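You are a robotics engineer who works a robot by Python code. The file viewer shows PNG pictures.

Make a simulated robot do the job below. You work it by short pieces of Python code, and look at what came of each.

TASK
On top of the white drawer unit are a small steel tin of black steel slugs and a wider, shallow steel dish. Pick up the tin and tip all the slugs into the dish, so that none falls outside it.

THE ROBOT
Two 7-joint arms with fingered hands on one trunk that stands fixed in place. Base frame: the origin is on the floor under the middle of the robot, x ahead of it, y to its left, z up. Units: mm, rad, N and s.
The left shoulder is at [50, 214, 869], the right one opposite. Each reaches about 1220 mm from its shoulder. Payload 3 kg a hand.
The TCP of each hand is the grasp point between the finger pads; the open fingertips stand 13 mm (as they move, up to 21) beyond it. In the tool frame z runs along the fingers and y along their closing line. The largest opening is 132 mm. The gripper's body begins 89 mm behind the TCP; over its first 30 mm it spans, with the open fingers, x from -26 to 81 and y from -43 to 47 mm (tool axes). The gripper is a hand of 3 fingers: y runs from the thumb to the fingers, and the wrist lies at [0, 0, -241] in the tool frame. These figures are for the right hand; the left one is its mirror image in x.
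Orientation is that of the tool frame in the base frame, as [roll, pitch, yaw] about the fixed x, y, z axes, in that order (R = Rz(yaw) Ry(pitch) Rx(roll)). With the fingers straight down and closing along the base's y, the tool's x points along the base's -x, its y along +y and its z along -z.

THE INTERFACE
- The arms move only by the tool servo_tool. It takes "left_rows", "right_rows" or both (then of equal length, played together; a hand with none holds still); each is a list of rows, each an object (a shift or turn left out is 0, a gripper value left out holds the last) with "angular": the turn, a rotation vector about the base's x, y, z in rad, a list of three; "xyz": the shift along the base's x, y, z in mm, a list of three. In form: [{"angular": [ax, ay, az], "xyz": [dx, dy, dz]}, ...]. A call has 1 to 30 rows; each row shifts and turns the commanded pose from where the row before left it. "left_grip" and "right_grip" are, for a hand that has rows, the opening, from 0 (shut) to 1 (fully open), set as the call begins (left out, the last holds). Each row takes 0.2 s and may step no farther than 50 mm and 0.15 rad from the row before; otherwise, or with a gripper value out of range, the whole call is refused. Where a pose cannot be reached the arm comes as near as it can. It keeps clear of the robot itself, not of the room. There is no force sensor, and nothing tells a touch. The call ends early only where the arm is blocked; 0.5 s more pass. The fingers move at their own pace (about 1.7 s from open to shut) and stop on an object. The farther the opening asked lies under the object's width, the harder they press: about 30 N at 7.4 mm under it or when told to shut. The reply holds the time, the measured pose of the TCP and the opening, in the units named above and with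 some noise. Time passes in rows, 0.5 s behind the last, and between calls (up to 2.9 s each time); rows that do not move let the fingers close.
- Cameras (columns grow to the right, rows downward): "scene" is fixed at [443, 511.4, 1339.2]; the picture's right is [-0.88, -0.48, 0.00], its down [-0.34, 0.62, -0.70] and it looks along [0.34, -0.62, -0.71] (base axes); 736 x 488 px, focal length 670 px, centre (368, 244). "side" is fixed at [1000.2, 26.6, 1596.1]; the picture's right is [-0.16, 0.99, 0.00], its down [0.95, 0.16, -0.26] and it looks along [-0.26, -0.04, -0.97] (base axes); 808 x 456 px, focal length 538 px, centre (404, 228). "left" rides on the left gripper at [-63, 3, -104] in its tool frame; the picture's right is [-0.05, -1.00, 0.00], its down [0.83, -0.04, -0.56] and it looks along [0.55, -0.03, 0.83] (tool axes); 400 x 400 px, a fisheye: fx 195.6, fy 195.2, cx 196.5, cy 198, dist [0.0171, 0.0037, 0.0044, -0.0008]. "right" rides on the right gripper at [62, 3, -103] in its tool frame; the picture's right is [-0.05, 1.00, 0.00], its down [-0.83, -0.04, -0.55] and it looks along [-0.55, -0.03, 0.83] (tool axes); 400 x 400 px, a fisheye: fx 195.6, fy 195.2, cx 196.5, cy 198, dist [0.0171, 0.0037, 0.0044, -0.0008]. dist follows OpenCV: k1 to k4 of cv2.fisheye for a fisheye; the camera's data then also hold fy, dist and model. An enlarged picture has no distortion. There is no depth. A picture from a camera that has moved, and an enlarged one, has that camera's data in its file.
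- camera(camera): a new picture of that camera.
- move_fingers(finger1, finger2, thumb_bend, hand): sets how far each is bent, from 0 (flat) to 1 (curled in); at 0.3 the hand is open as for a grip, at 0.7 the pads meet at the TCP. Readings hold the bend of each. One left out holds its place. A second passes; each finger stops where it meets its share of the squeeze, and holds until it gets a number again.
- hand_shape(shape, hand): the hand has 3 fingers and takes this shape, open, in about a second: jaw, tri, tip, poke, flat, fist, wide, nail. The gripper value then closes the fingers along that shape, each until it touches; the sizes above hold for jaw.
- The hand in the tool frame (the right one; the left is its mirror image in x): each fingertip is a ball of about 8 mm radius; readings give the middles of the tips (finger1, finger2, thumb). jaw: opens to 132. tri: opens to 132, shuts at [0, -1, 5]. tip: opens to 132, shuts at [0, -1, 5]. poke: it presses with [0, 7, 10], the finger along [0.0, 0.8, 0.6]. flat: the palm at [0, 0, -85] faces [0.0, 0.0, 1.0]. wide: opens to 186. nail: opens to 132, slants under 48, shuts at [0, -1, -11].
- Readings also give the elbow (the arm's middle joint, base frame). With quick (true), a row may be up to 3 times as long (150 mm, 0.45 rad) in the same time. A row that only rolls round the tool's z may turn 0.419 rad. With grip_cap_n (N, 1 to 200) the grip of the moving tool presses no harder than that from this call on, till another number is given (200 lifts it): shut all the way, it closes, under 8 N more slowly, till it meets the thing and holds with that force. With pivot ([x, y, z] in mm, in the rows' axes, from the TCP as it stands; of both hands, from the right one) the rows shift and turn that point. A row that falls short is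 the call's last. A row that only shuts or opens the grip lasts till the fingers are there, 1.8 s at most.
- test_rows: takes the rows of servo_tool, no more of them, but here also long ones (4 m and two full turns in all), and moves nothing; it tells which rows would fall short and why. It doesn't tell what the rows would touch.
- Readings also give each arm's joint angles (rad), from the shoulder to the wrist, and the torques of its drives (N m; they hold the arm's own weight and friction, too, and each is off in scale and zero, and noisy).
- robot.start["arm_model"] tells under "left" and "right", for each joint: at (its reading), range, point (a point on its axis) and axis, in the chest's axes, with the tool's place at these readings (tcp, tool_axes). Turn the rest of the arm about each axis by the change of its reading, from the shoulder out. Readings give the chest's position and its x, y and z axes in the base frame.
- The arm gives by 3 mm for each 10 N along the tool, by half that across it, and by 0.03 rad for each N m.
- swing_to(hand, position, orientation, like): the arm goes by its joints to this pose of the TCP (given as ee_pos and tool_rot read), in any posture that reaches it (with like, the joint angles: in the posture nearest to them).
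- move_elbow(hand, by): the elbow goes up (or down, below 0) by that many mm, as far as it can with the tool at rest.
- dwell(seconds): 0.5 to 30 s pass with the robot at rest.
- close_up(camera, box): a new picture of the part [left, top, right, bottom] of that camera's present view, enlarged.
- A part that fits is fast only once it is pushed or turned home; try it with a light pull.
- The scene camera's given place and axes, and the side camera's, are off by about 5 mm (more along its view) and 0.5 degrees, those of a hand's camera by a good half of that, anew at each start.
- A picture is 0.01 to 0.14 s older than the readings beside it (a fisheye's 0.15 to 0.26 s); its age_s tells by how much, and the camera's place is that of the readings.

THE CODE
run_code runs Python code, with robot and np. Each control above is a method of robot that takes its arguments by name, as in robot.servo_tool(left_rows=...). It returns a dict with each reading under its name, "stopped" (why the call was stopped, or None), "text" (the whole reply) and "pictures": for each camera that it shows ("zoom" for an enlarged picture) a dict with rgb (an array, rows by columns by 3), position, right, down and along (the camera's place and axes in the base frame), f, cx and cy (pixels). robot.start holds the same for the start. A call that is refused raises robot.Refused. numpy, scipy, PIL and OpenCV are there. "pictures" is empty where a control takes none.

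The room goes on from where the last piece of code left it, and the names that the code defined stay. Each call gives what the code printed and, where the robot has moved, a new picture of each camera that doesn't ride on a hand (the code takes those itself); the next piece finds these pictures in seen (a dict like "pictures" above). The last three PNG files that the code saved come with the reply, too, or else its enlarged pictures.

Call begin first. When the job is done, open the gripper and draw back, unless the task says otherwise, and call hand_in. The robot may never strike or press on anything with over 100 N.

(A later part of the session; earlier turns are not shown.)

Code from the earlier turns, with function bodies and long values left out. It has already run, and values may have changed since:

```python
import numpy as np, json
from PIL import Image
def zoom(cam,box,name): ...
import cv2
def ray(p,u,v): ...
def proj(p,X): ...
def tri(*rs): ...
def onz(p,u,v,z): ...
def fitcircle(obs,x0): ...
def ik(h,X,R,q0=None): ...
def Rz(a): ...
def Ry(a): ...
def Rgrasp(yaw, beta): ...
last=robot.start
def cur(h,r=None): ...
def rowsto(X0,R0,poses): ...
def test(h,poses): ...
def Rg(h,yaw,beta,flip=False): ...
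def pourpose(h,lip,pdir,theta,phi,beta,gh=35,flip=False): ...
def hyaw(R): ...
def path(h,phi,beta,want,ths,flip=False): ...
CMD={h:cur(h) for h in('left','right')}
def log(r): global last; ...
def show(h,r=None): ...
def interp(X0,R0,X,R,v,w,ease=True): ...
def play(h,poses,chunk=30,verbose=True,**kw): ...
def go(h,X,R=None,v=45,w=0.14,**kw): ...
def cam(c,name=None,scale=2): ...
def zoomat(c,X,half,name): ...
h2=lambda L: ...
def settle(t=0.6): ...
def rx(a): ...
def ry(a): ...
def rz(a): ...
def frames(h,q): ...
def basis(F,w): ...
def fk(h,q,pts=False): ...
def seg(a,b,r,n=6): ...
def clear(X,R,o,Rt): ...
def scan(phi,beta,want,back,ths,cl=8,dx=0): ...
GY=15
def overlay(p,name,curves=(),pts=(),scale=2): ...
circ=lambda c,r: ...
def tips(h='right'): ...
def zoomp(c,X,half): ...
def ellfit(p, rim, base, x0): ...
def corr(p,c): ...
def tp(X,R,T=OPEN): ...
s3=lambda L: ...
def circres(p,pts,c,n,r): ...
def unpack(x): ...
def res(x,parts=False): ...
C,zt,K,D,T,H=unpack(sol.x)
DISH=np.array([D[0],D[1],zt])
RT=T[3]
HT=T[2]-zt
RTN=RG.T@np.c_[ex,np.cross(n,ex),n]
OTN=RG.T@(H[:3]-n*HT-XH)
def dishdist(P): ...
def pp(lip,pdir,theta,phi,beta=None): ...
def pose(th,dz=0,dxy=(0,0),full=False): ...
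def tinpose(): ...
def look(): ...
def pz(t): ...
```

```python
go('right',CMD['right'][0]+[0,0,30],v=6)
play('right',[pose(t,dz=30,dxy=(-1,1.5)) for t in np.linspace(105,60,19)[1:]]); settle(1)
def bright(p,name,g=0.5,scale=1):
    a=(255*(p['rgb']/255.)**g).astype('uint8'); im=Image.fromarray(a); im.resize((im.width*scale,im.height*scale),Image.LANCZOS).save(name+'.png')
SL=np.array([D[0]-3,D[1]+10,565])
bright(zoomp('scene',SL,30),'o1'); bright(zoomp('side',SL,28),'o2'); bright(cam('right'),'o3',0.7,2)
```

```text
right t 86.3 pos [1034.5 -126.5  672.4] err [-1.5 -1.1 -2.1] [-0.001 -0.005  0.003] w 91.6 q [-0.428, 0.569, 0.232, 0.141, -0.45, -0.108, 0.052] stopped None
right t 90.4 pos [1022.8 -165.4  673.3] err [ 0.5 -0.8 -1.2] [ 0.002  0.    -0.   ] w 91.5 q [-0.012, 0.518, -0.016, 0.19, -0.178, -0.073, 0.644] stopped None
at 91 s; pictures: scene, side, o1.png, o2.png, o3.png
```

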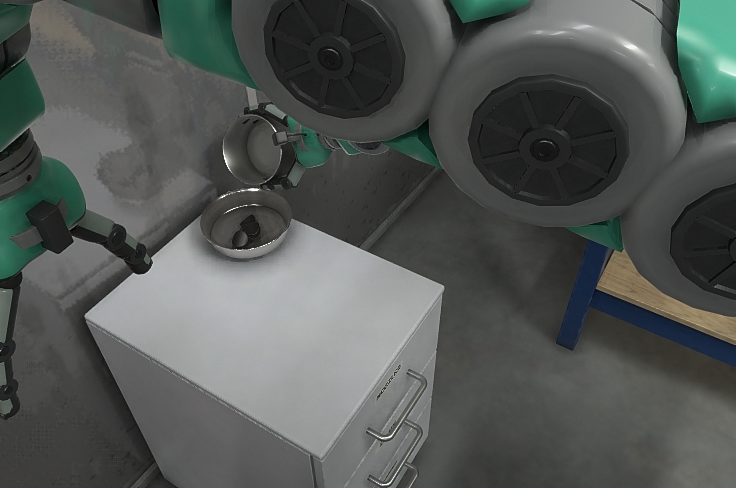

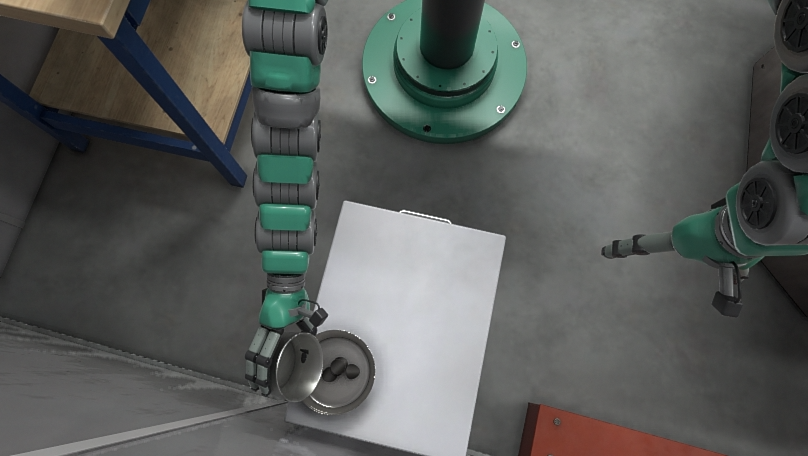

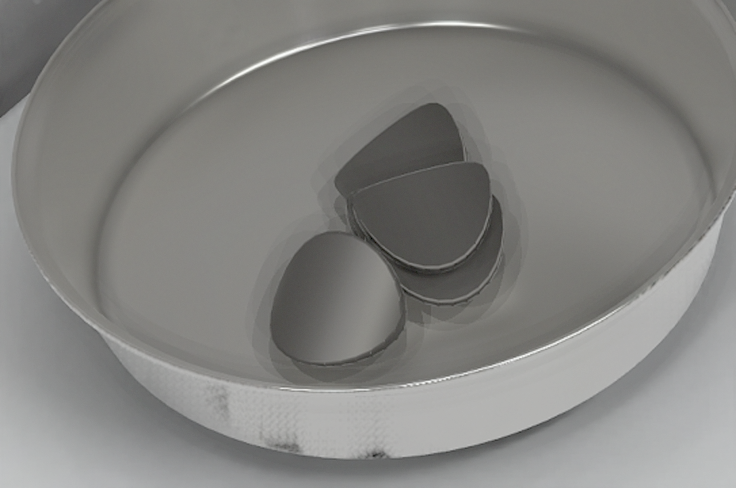

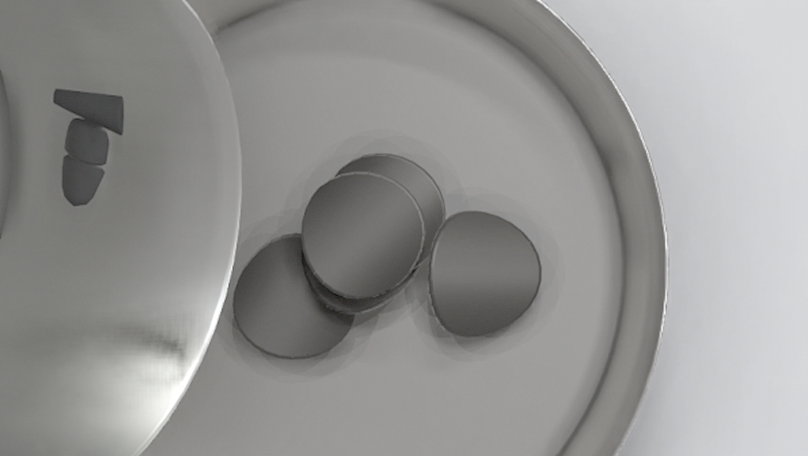

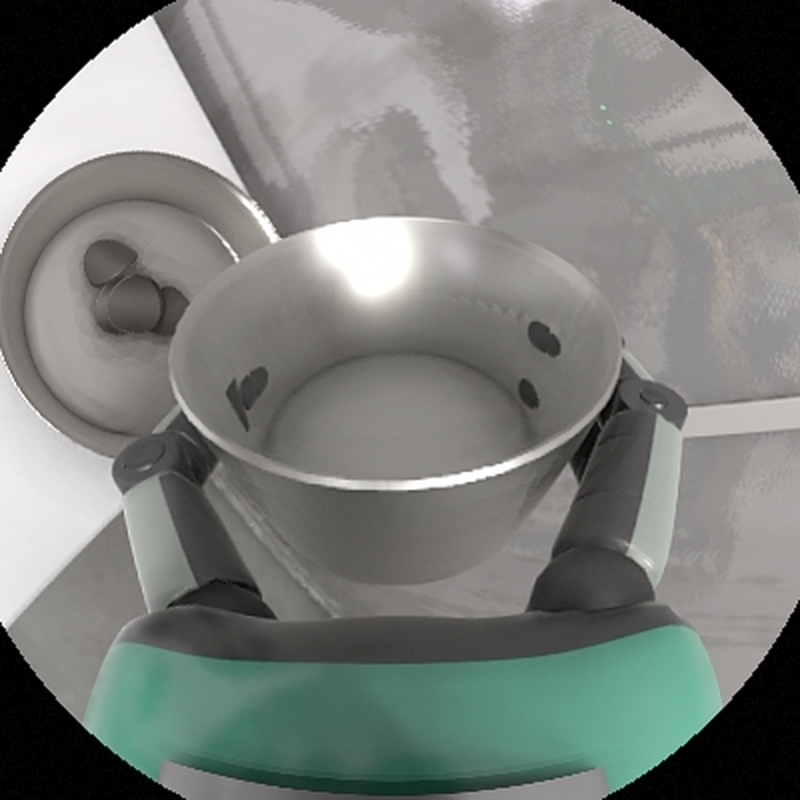

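```python
play('right',[pose(t,dz=30,dxy=(-1,1.5)) for t in np.linspace(60,0,21)[1:]])
RP=Rz(GY)@RTN.T; PLACE=np.array([750.,91,zt]); XP=PLACE-RP@OTN; print(XP)
go('right',XP+[0,0,95],RP,v=25)
go('right',XP+[0,0,14],RP,v=14); settle()
o,Rt=tinpose(); cs=[(o+circ([0,0,HT],RT)@Rt.T)[::2],(o+circ([0,0,0],48.6)@Rt.T)[::2]]; print(o,last['right_joint torques'])
overlay(corr(zoomp('scene',o+[-15,0,20],80),C['scene']),'o1',cs,scale=1)
overlay(corr(zoomp('side',o+[-15,0,20],55),C['side']),'o2',cs,scale=1)
pb=cam('right'); overlay(corr(pb,C['right']),'o3',cs)
```

```text
right t 95.8 pos [ 996.2 -151.7  663.7] err [-0.2  0.6 -0.5] [-0.002 -0.006 -0.004] w 91.6 q [0.188, 0.55, -0.175, 0.237, 0.11, -0.274, 1.487] stopped None
[763.38292101  96.81840133 567.01178649]
right t 100.2 pos [762.5  97.3 660. ] err [-0.9  0.5 -2. ] [-0.004 -0.004 -0.003] w 91.5 q [-0.297, 0.461, -0.276, 0.45, 0.553, -0.456, 1.691] stopped None
right t 102.3 pos [762.4  96.2 579.4] err [-1.  -0.6 -1.6] [-0.004 -0.006 -0.005] w 91.5 q [-0.234, 0.538, -0.255, 0.394, 0.485, -0.471, 1.573] stopped None
[749.19251125  90.35187537 557.96068308] [-0.93, -19.22, 0.08, -1.67, 0.06, -1.93, 0.24]
at 103 s; pictures: scene, side, o1.png, o2.png, o3.png
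```

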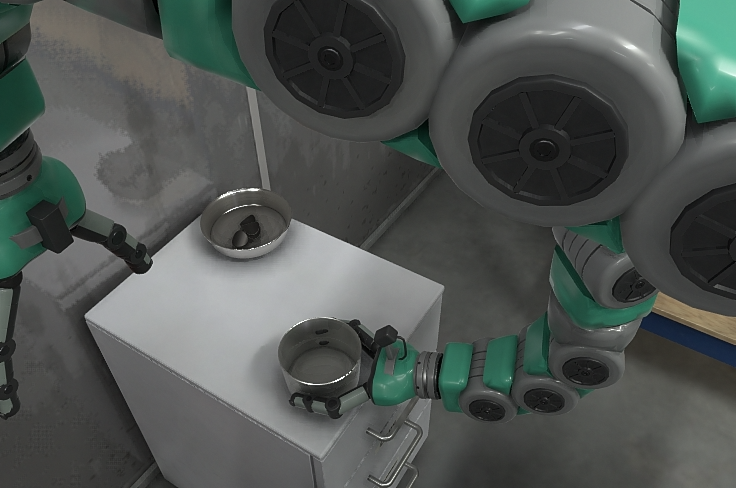

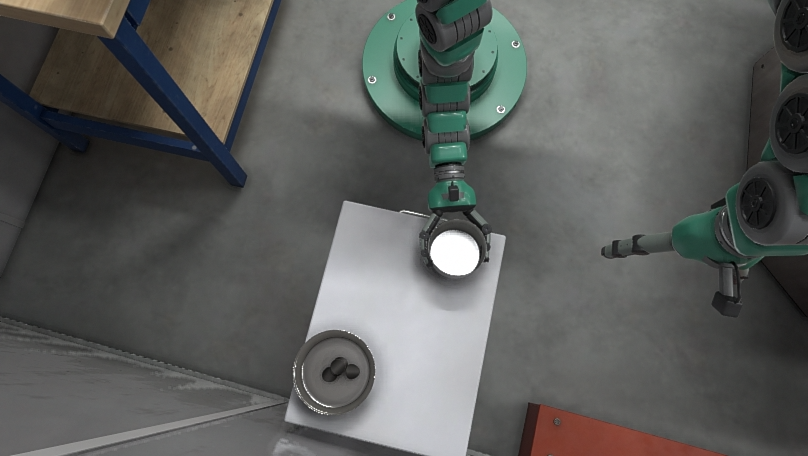

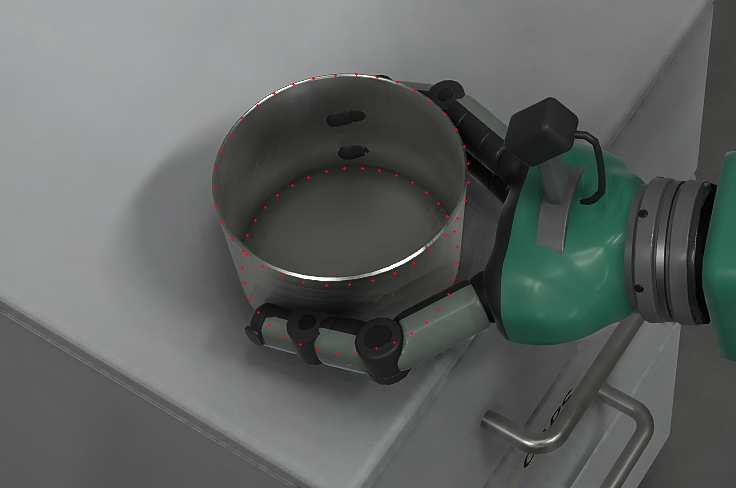

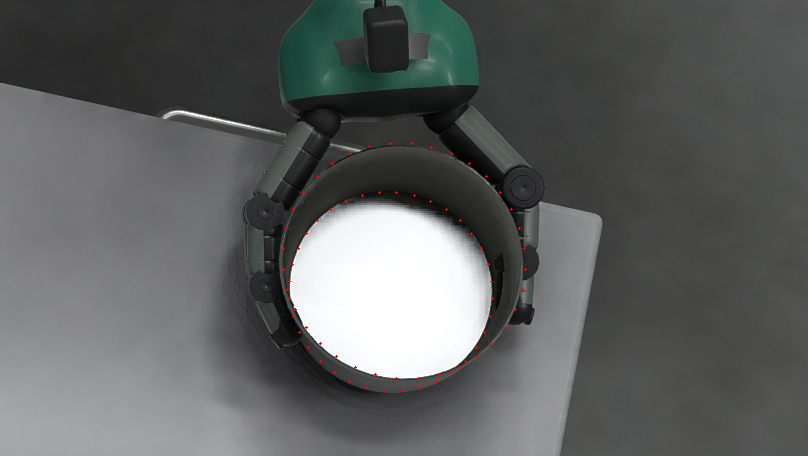

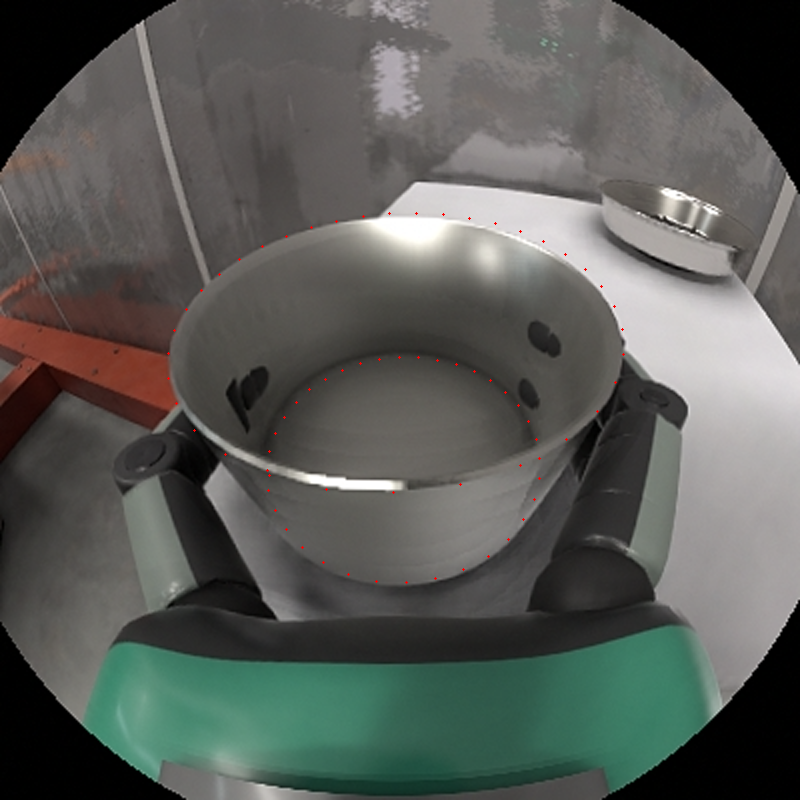

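```python
for z in(575,573,571.3):
    go('right',[XP[0],XP[1],z],v=2,verbose=False); settle(0.5)
    p=cam('right'); g=lambda p:cv2.cvtColor(p['rgb'],cv2.COLOR_RGB2GRAY).astype(np.float32)[215:255,130:270]
    print(z,last['right_ee_pos'],last['right_joint torques'],np.round(cv2.phaseCorrelate(g(pb),g(p))[0],2))
bright(zoomp('scene',o+[-15,0,10],70),'o1',0.8); bright(p,'o2',0.8,2)
```

```text
575 [763.5, 96.9, 575.1] [-1.11, -20.02, 0.3, -1.81, 0.1, -1.94, 0.25] [-0.02 -0.01]
573 [762.1, 95.6, 572.4] [-1.19, -18.79, 0.24, -1.6, 0.1, -1.87, 0.23] [-0.08 -0.04]
571.3 [762.8, 95.2, 570.5] [-1.2, -19.16, 0.39, -1.74, 0.1, -1.99, 0.22] [-0.11 -0.02]
at 107 s; pictures: scene, side, o1.png, o2.png
```

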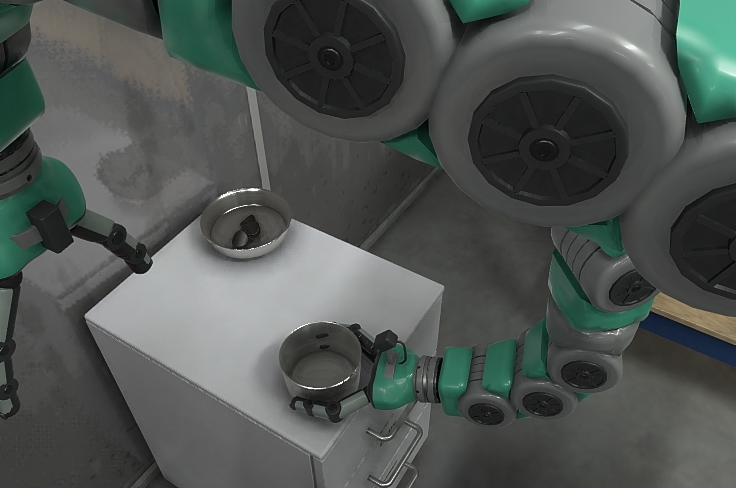

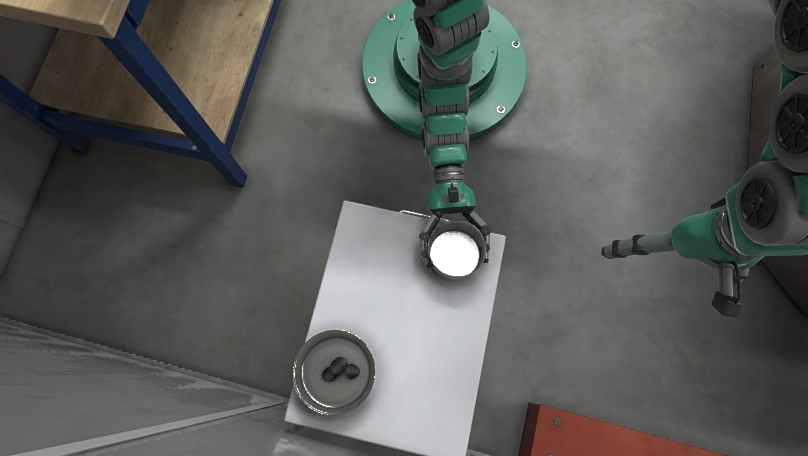

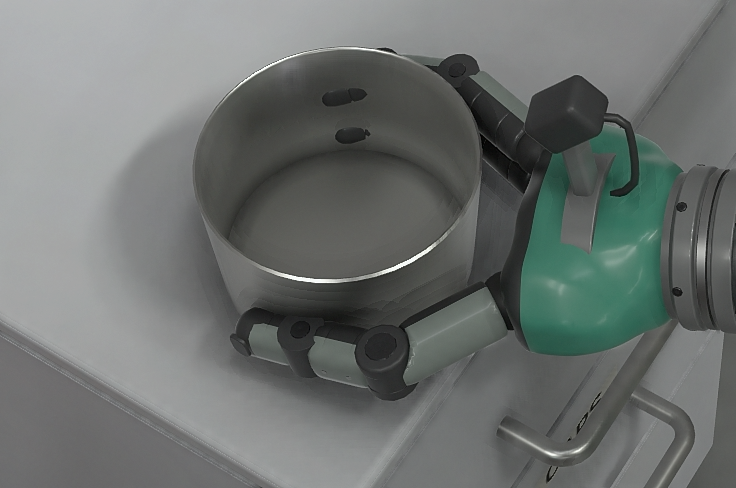

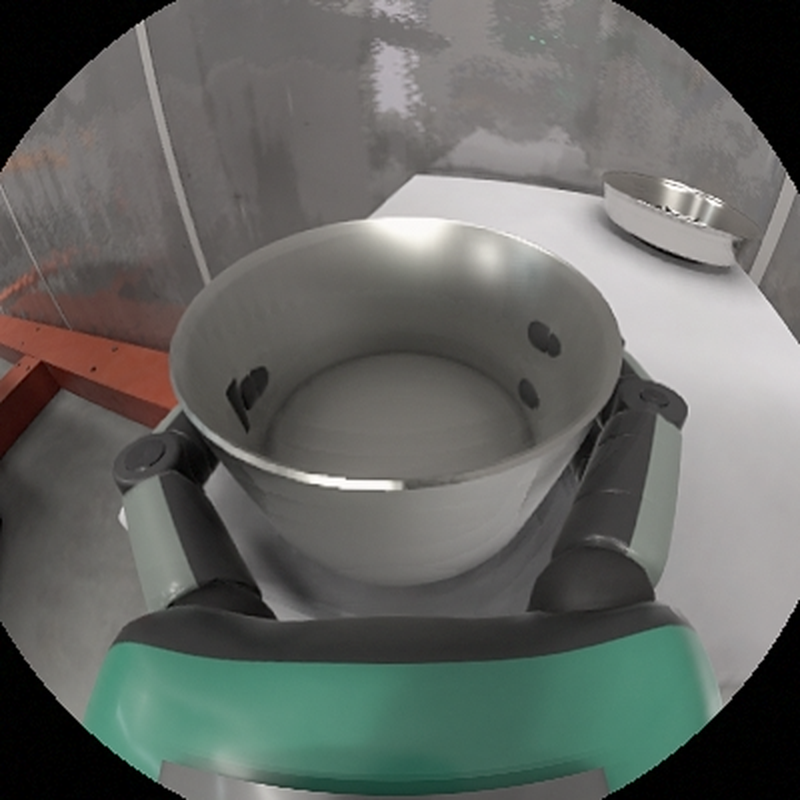

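```python
for z in(570.3,569.3,568.3):
    go('right',[XP[0],XP[1],z],v=2,verbose=False); settle(0.5)
    p=cam('right'); tq=last['right_joint torques']; sh=cv2.phaseCorrelate(g(pb),g(p))[0]
    print(z,last['right_ee_pos'],tq,np.round(sh,2))
    if tq[5]>-1.65 or abs(sh[1])>0.4: break
```

```text
570.3 [761.7, 96.2, 571.3] [-1.24, -19.07, 0.23, -1.81, 0.09, -1.95, 0.23] [-0.13 -0.03]
569.3 [762.4, 96.6, 568.1] [-1.23, -15.24, 0.14, 0.28, 0.05, -0.53, 0.25] [-0.22  0.19]
at 109 s; pictures: scene, side
```

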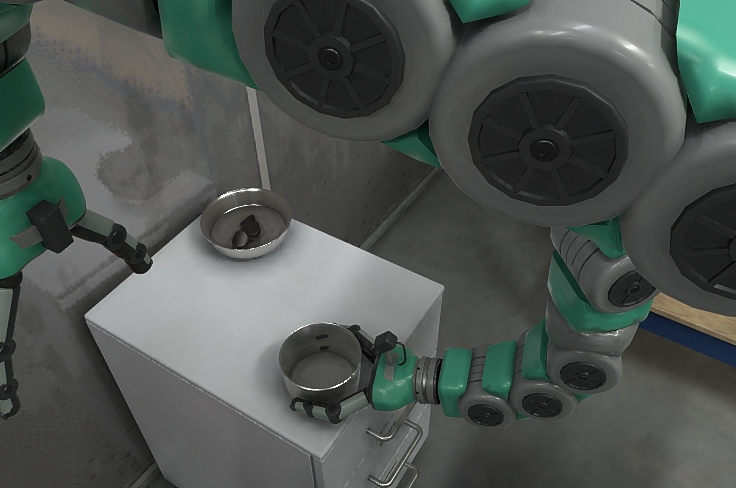

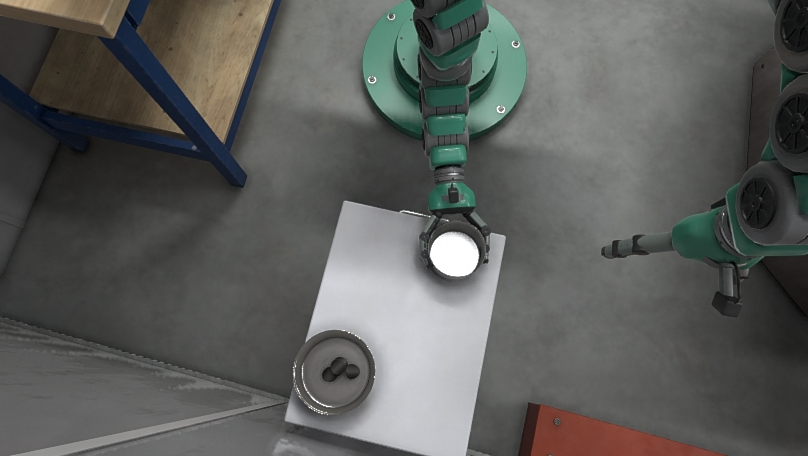

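```python
log(robot.servo_tool(right_rows=[{'xyz':[0,0,0]}]*4,right_grip=0.88)); show('right')
t=RP[:,2]
go('right',CMD['right'][0]-5*t+[0,0,2],v=2)
log(robot.servo_tool(right_rows=[{'xyz':[0,0,0]}]*3,right_grip=1.0)); settle()
bright(zoomp('side',o+[-15,0,20],55),'o1',0.8)
go('right',CMD['right'][0]-105*t,v=12); settle()
bright(cam('right'),'o2',0.8,2)
```

```text
right t 111.0 pos [762.4  96.7 568.1] err [-1.  -0.1 -1.2] [ 0.002 -0.002 -0.002] w 112.7 q [-0.225, 0.548, -0.251, 0.387, 0.469, -0.471, 1.562] stopped None
right t 112.2 pos [758.8  94.5 572.3] err [ 0.1 -1.1 -0.1] [ 0.002 -0.002 -0.002] w 112.7 q [-0.229, 0.545, -0.255, 0.394, 0.48, -0.475, 1.578] stopped None
right t 117.1 pos [658.4  69.3 593.1] err [-1.1  0.3 -1.4] [ 0.003 -0.002 -0.001] w 131.0 q [-0.422, 0.511, -0.276, 0.503, 0.693, -0.553, 1.857] stopped None
at 118 s; pictures: scene, side, o1.png, o2.png
```

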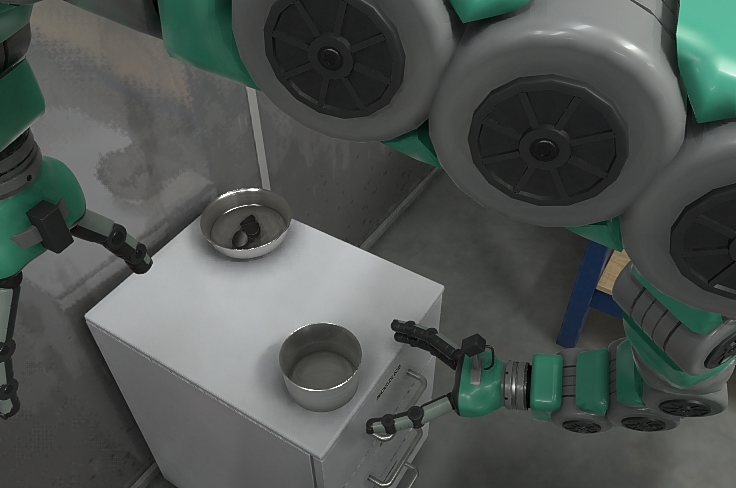

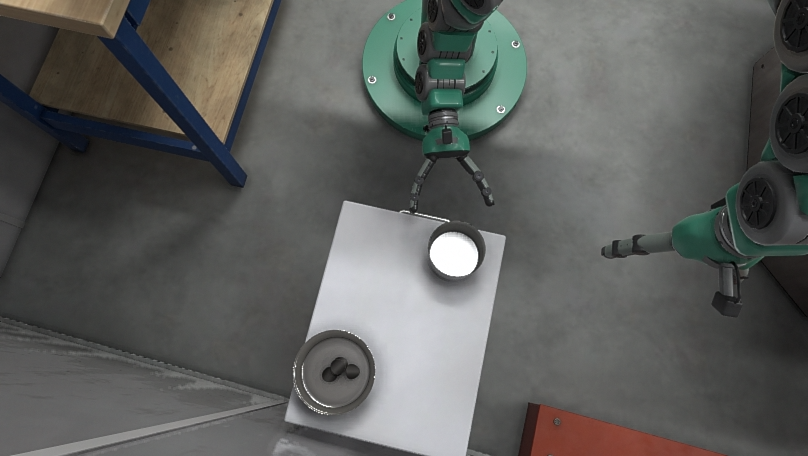

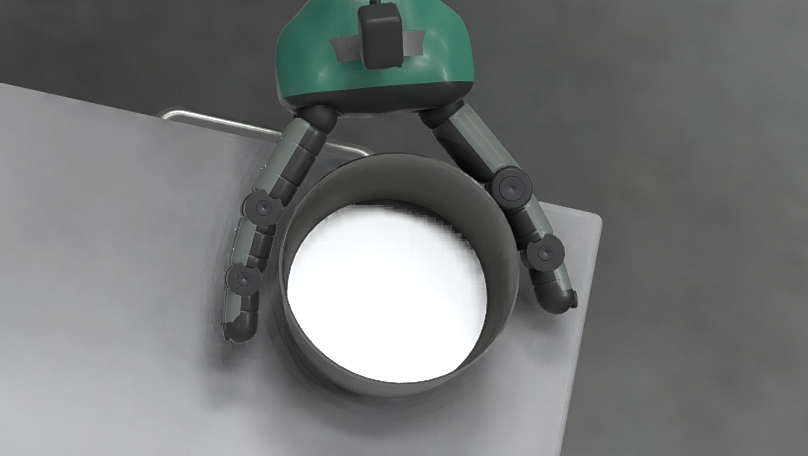

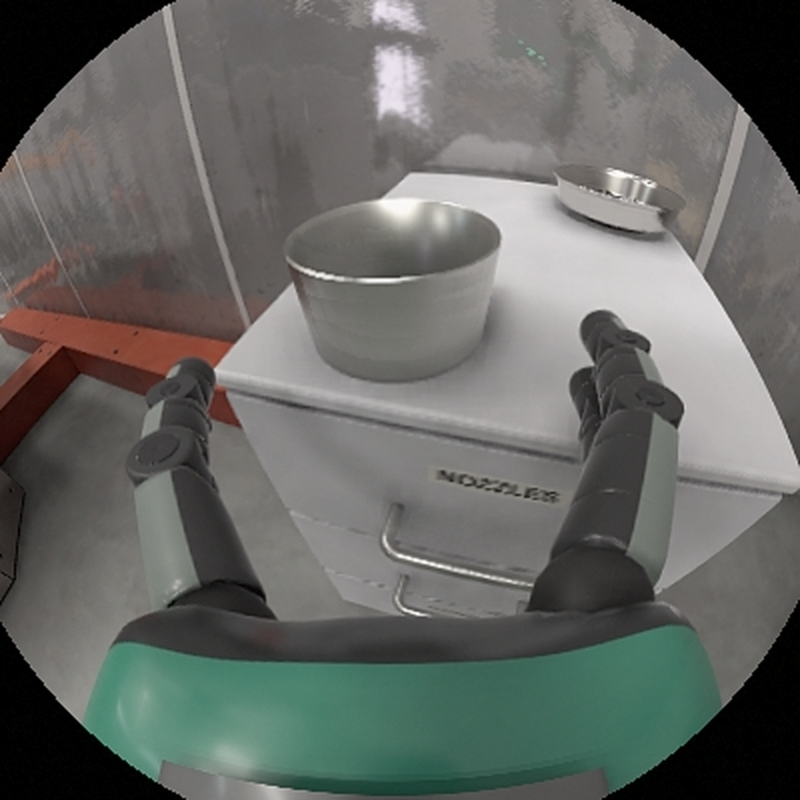

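```python
go('right',[650,60,740],Rg('right',15,25),v=35)
go('right',[1010,-90,690],Rg('right',5,30),v=35); settle()
bright(zoomp('right',np.array([D[0],D[1]+5,565]),36),'o1',0.5,2)
go('right',[740,-200,840],Rg('right',0,45),v=40); settle(2)
bright(zoomp('side',np.array([D[0],D[1],575]),48),'o2',0.55)
bright(zoomp('scene',np.array([D[0],D[1]+5,570]),40),'o3',0.55)
```

```text
right t 119.5 pos [647.6  58.  739.1] err [-2.4 -2.  -0.9] [-0.003 -0.004 -0.002] w 131.0 q [-0.548, 0.321, -0.295, 0.607, 0.538, -0.4, 2.061] stopped None
right t 123.4 pos [1010.2  -91.2  688.4] err [ 0.2 -1.2 -1.6] [ 0.001 -0.004  0.003] w 131.0 q [-0.003, 0.503, -0.103, 0.206, 0.394, -0.086, 1.258] stopped None
right t 126.9 pos [ 740.4 -202.2  839.4] err [ 0.4 -2.2 -0.6] [ 0.    -0.008  0.005] w 131.0 q [0.037, 0.199, -0.15, 0.534, -0.208, -0.136, 2.03] stopped None
at 129 s; pictures: scene, side, o1.png, o2.png, o3.png
```

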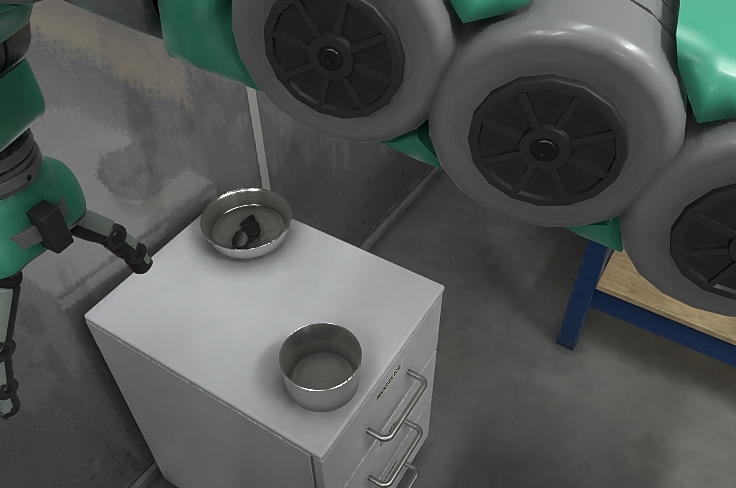

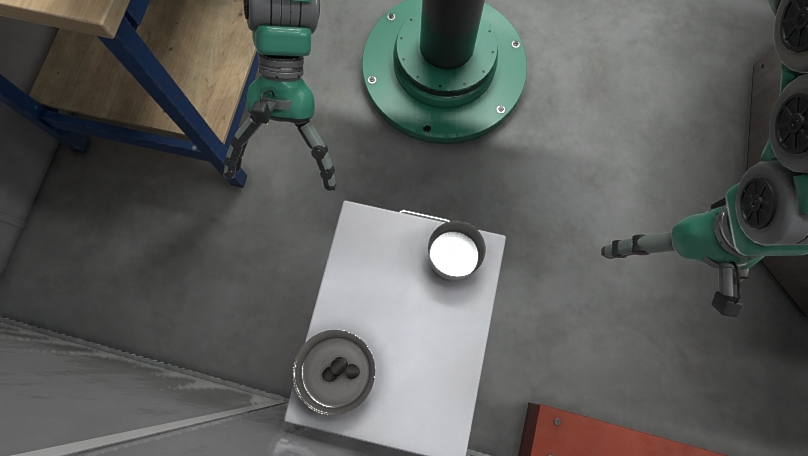

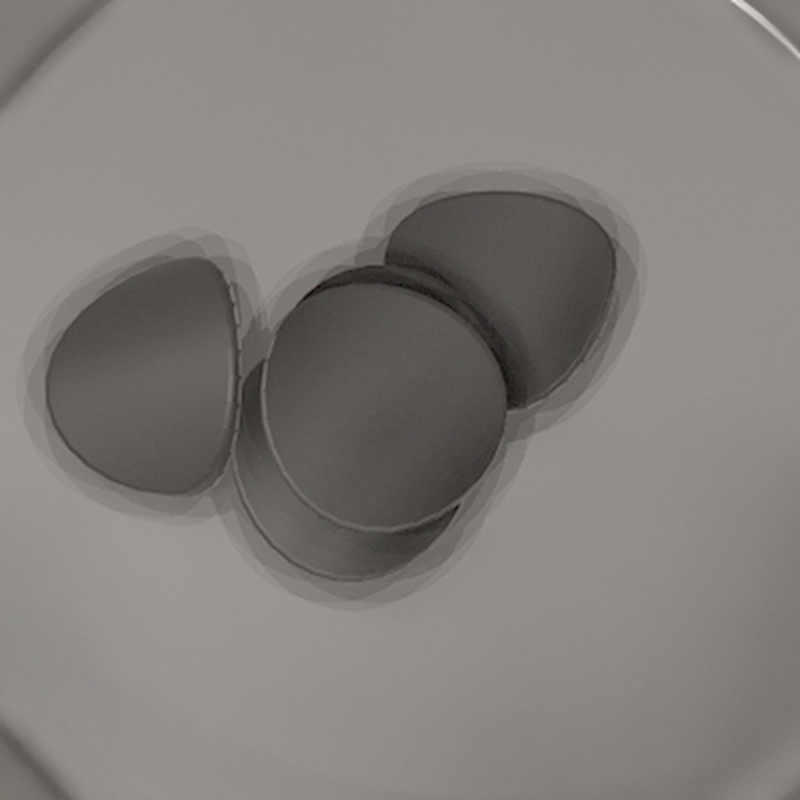

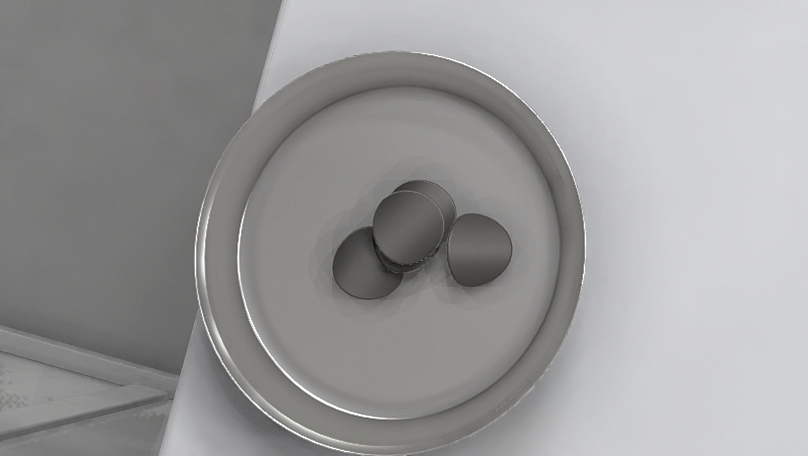

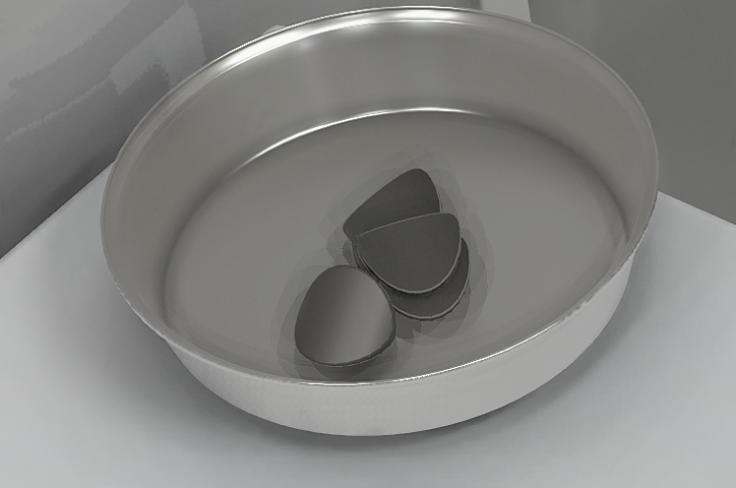

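Request:
hand_in()

```text
Handed in.
```

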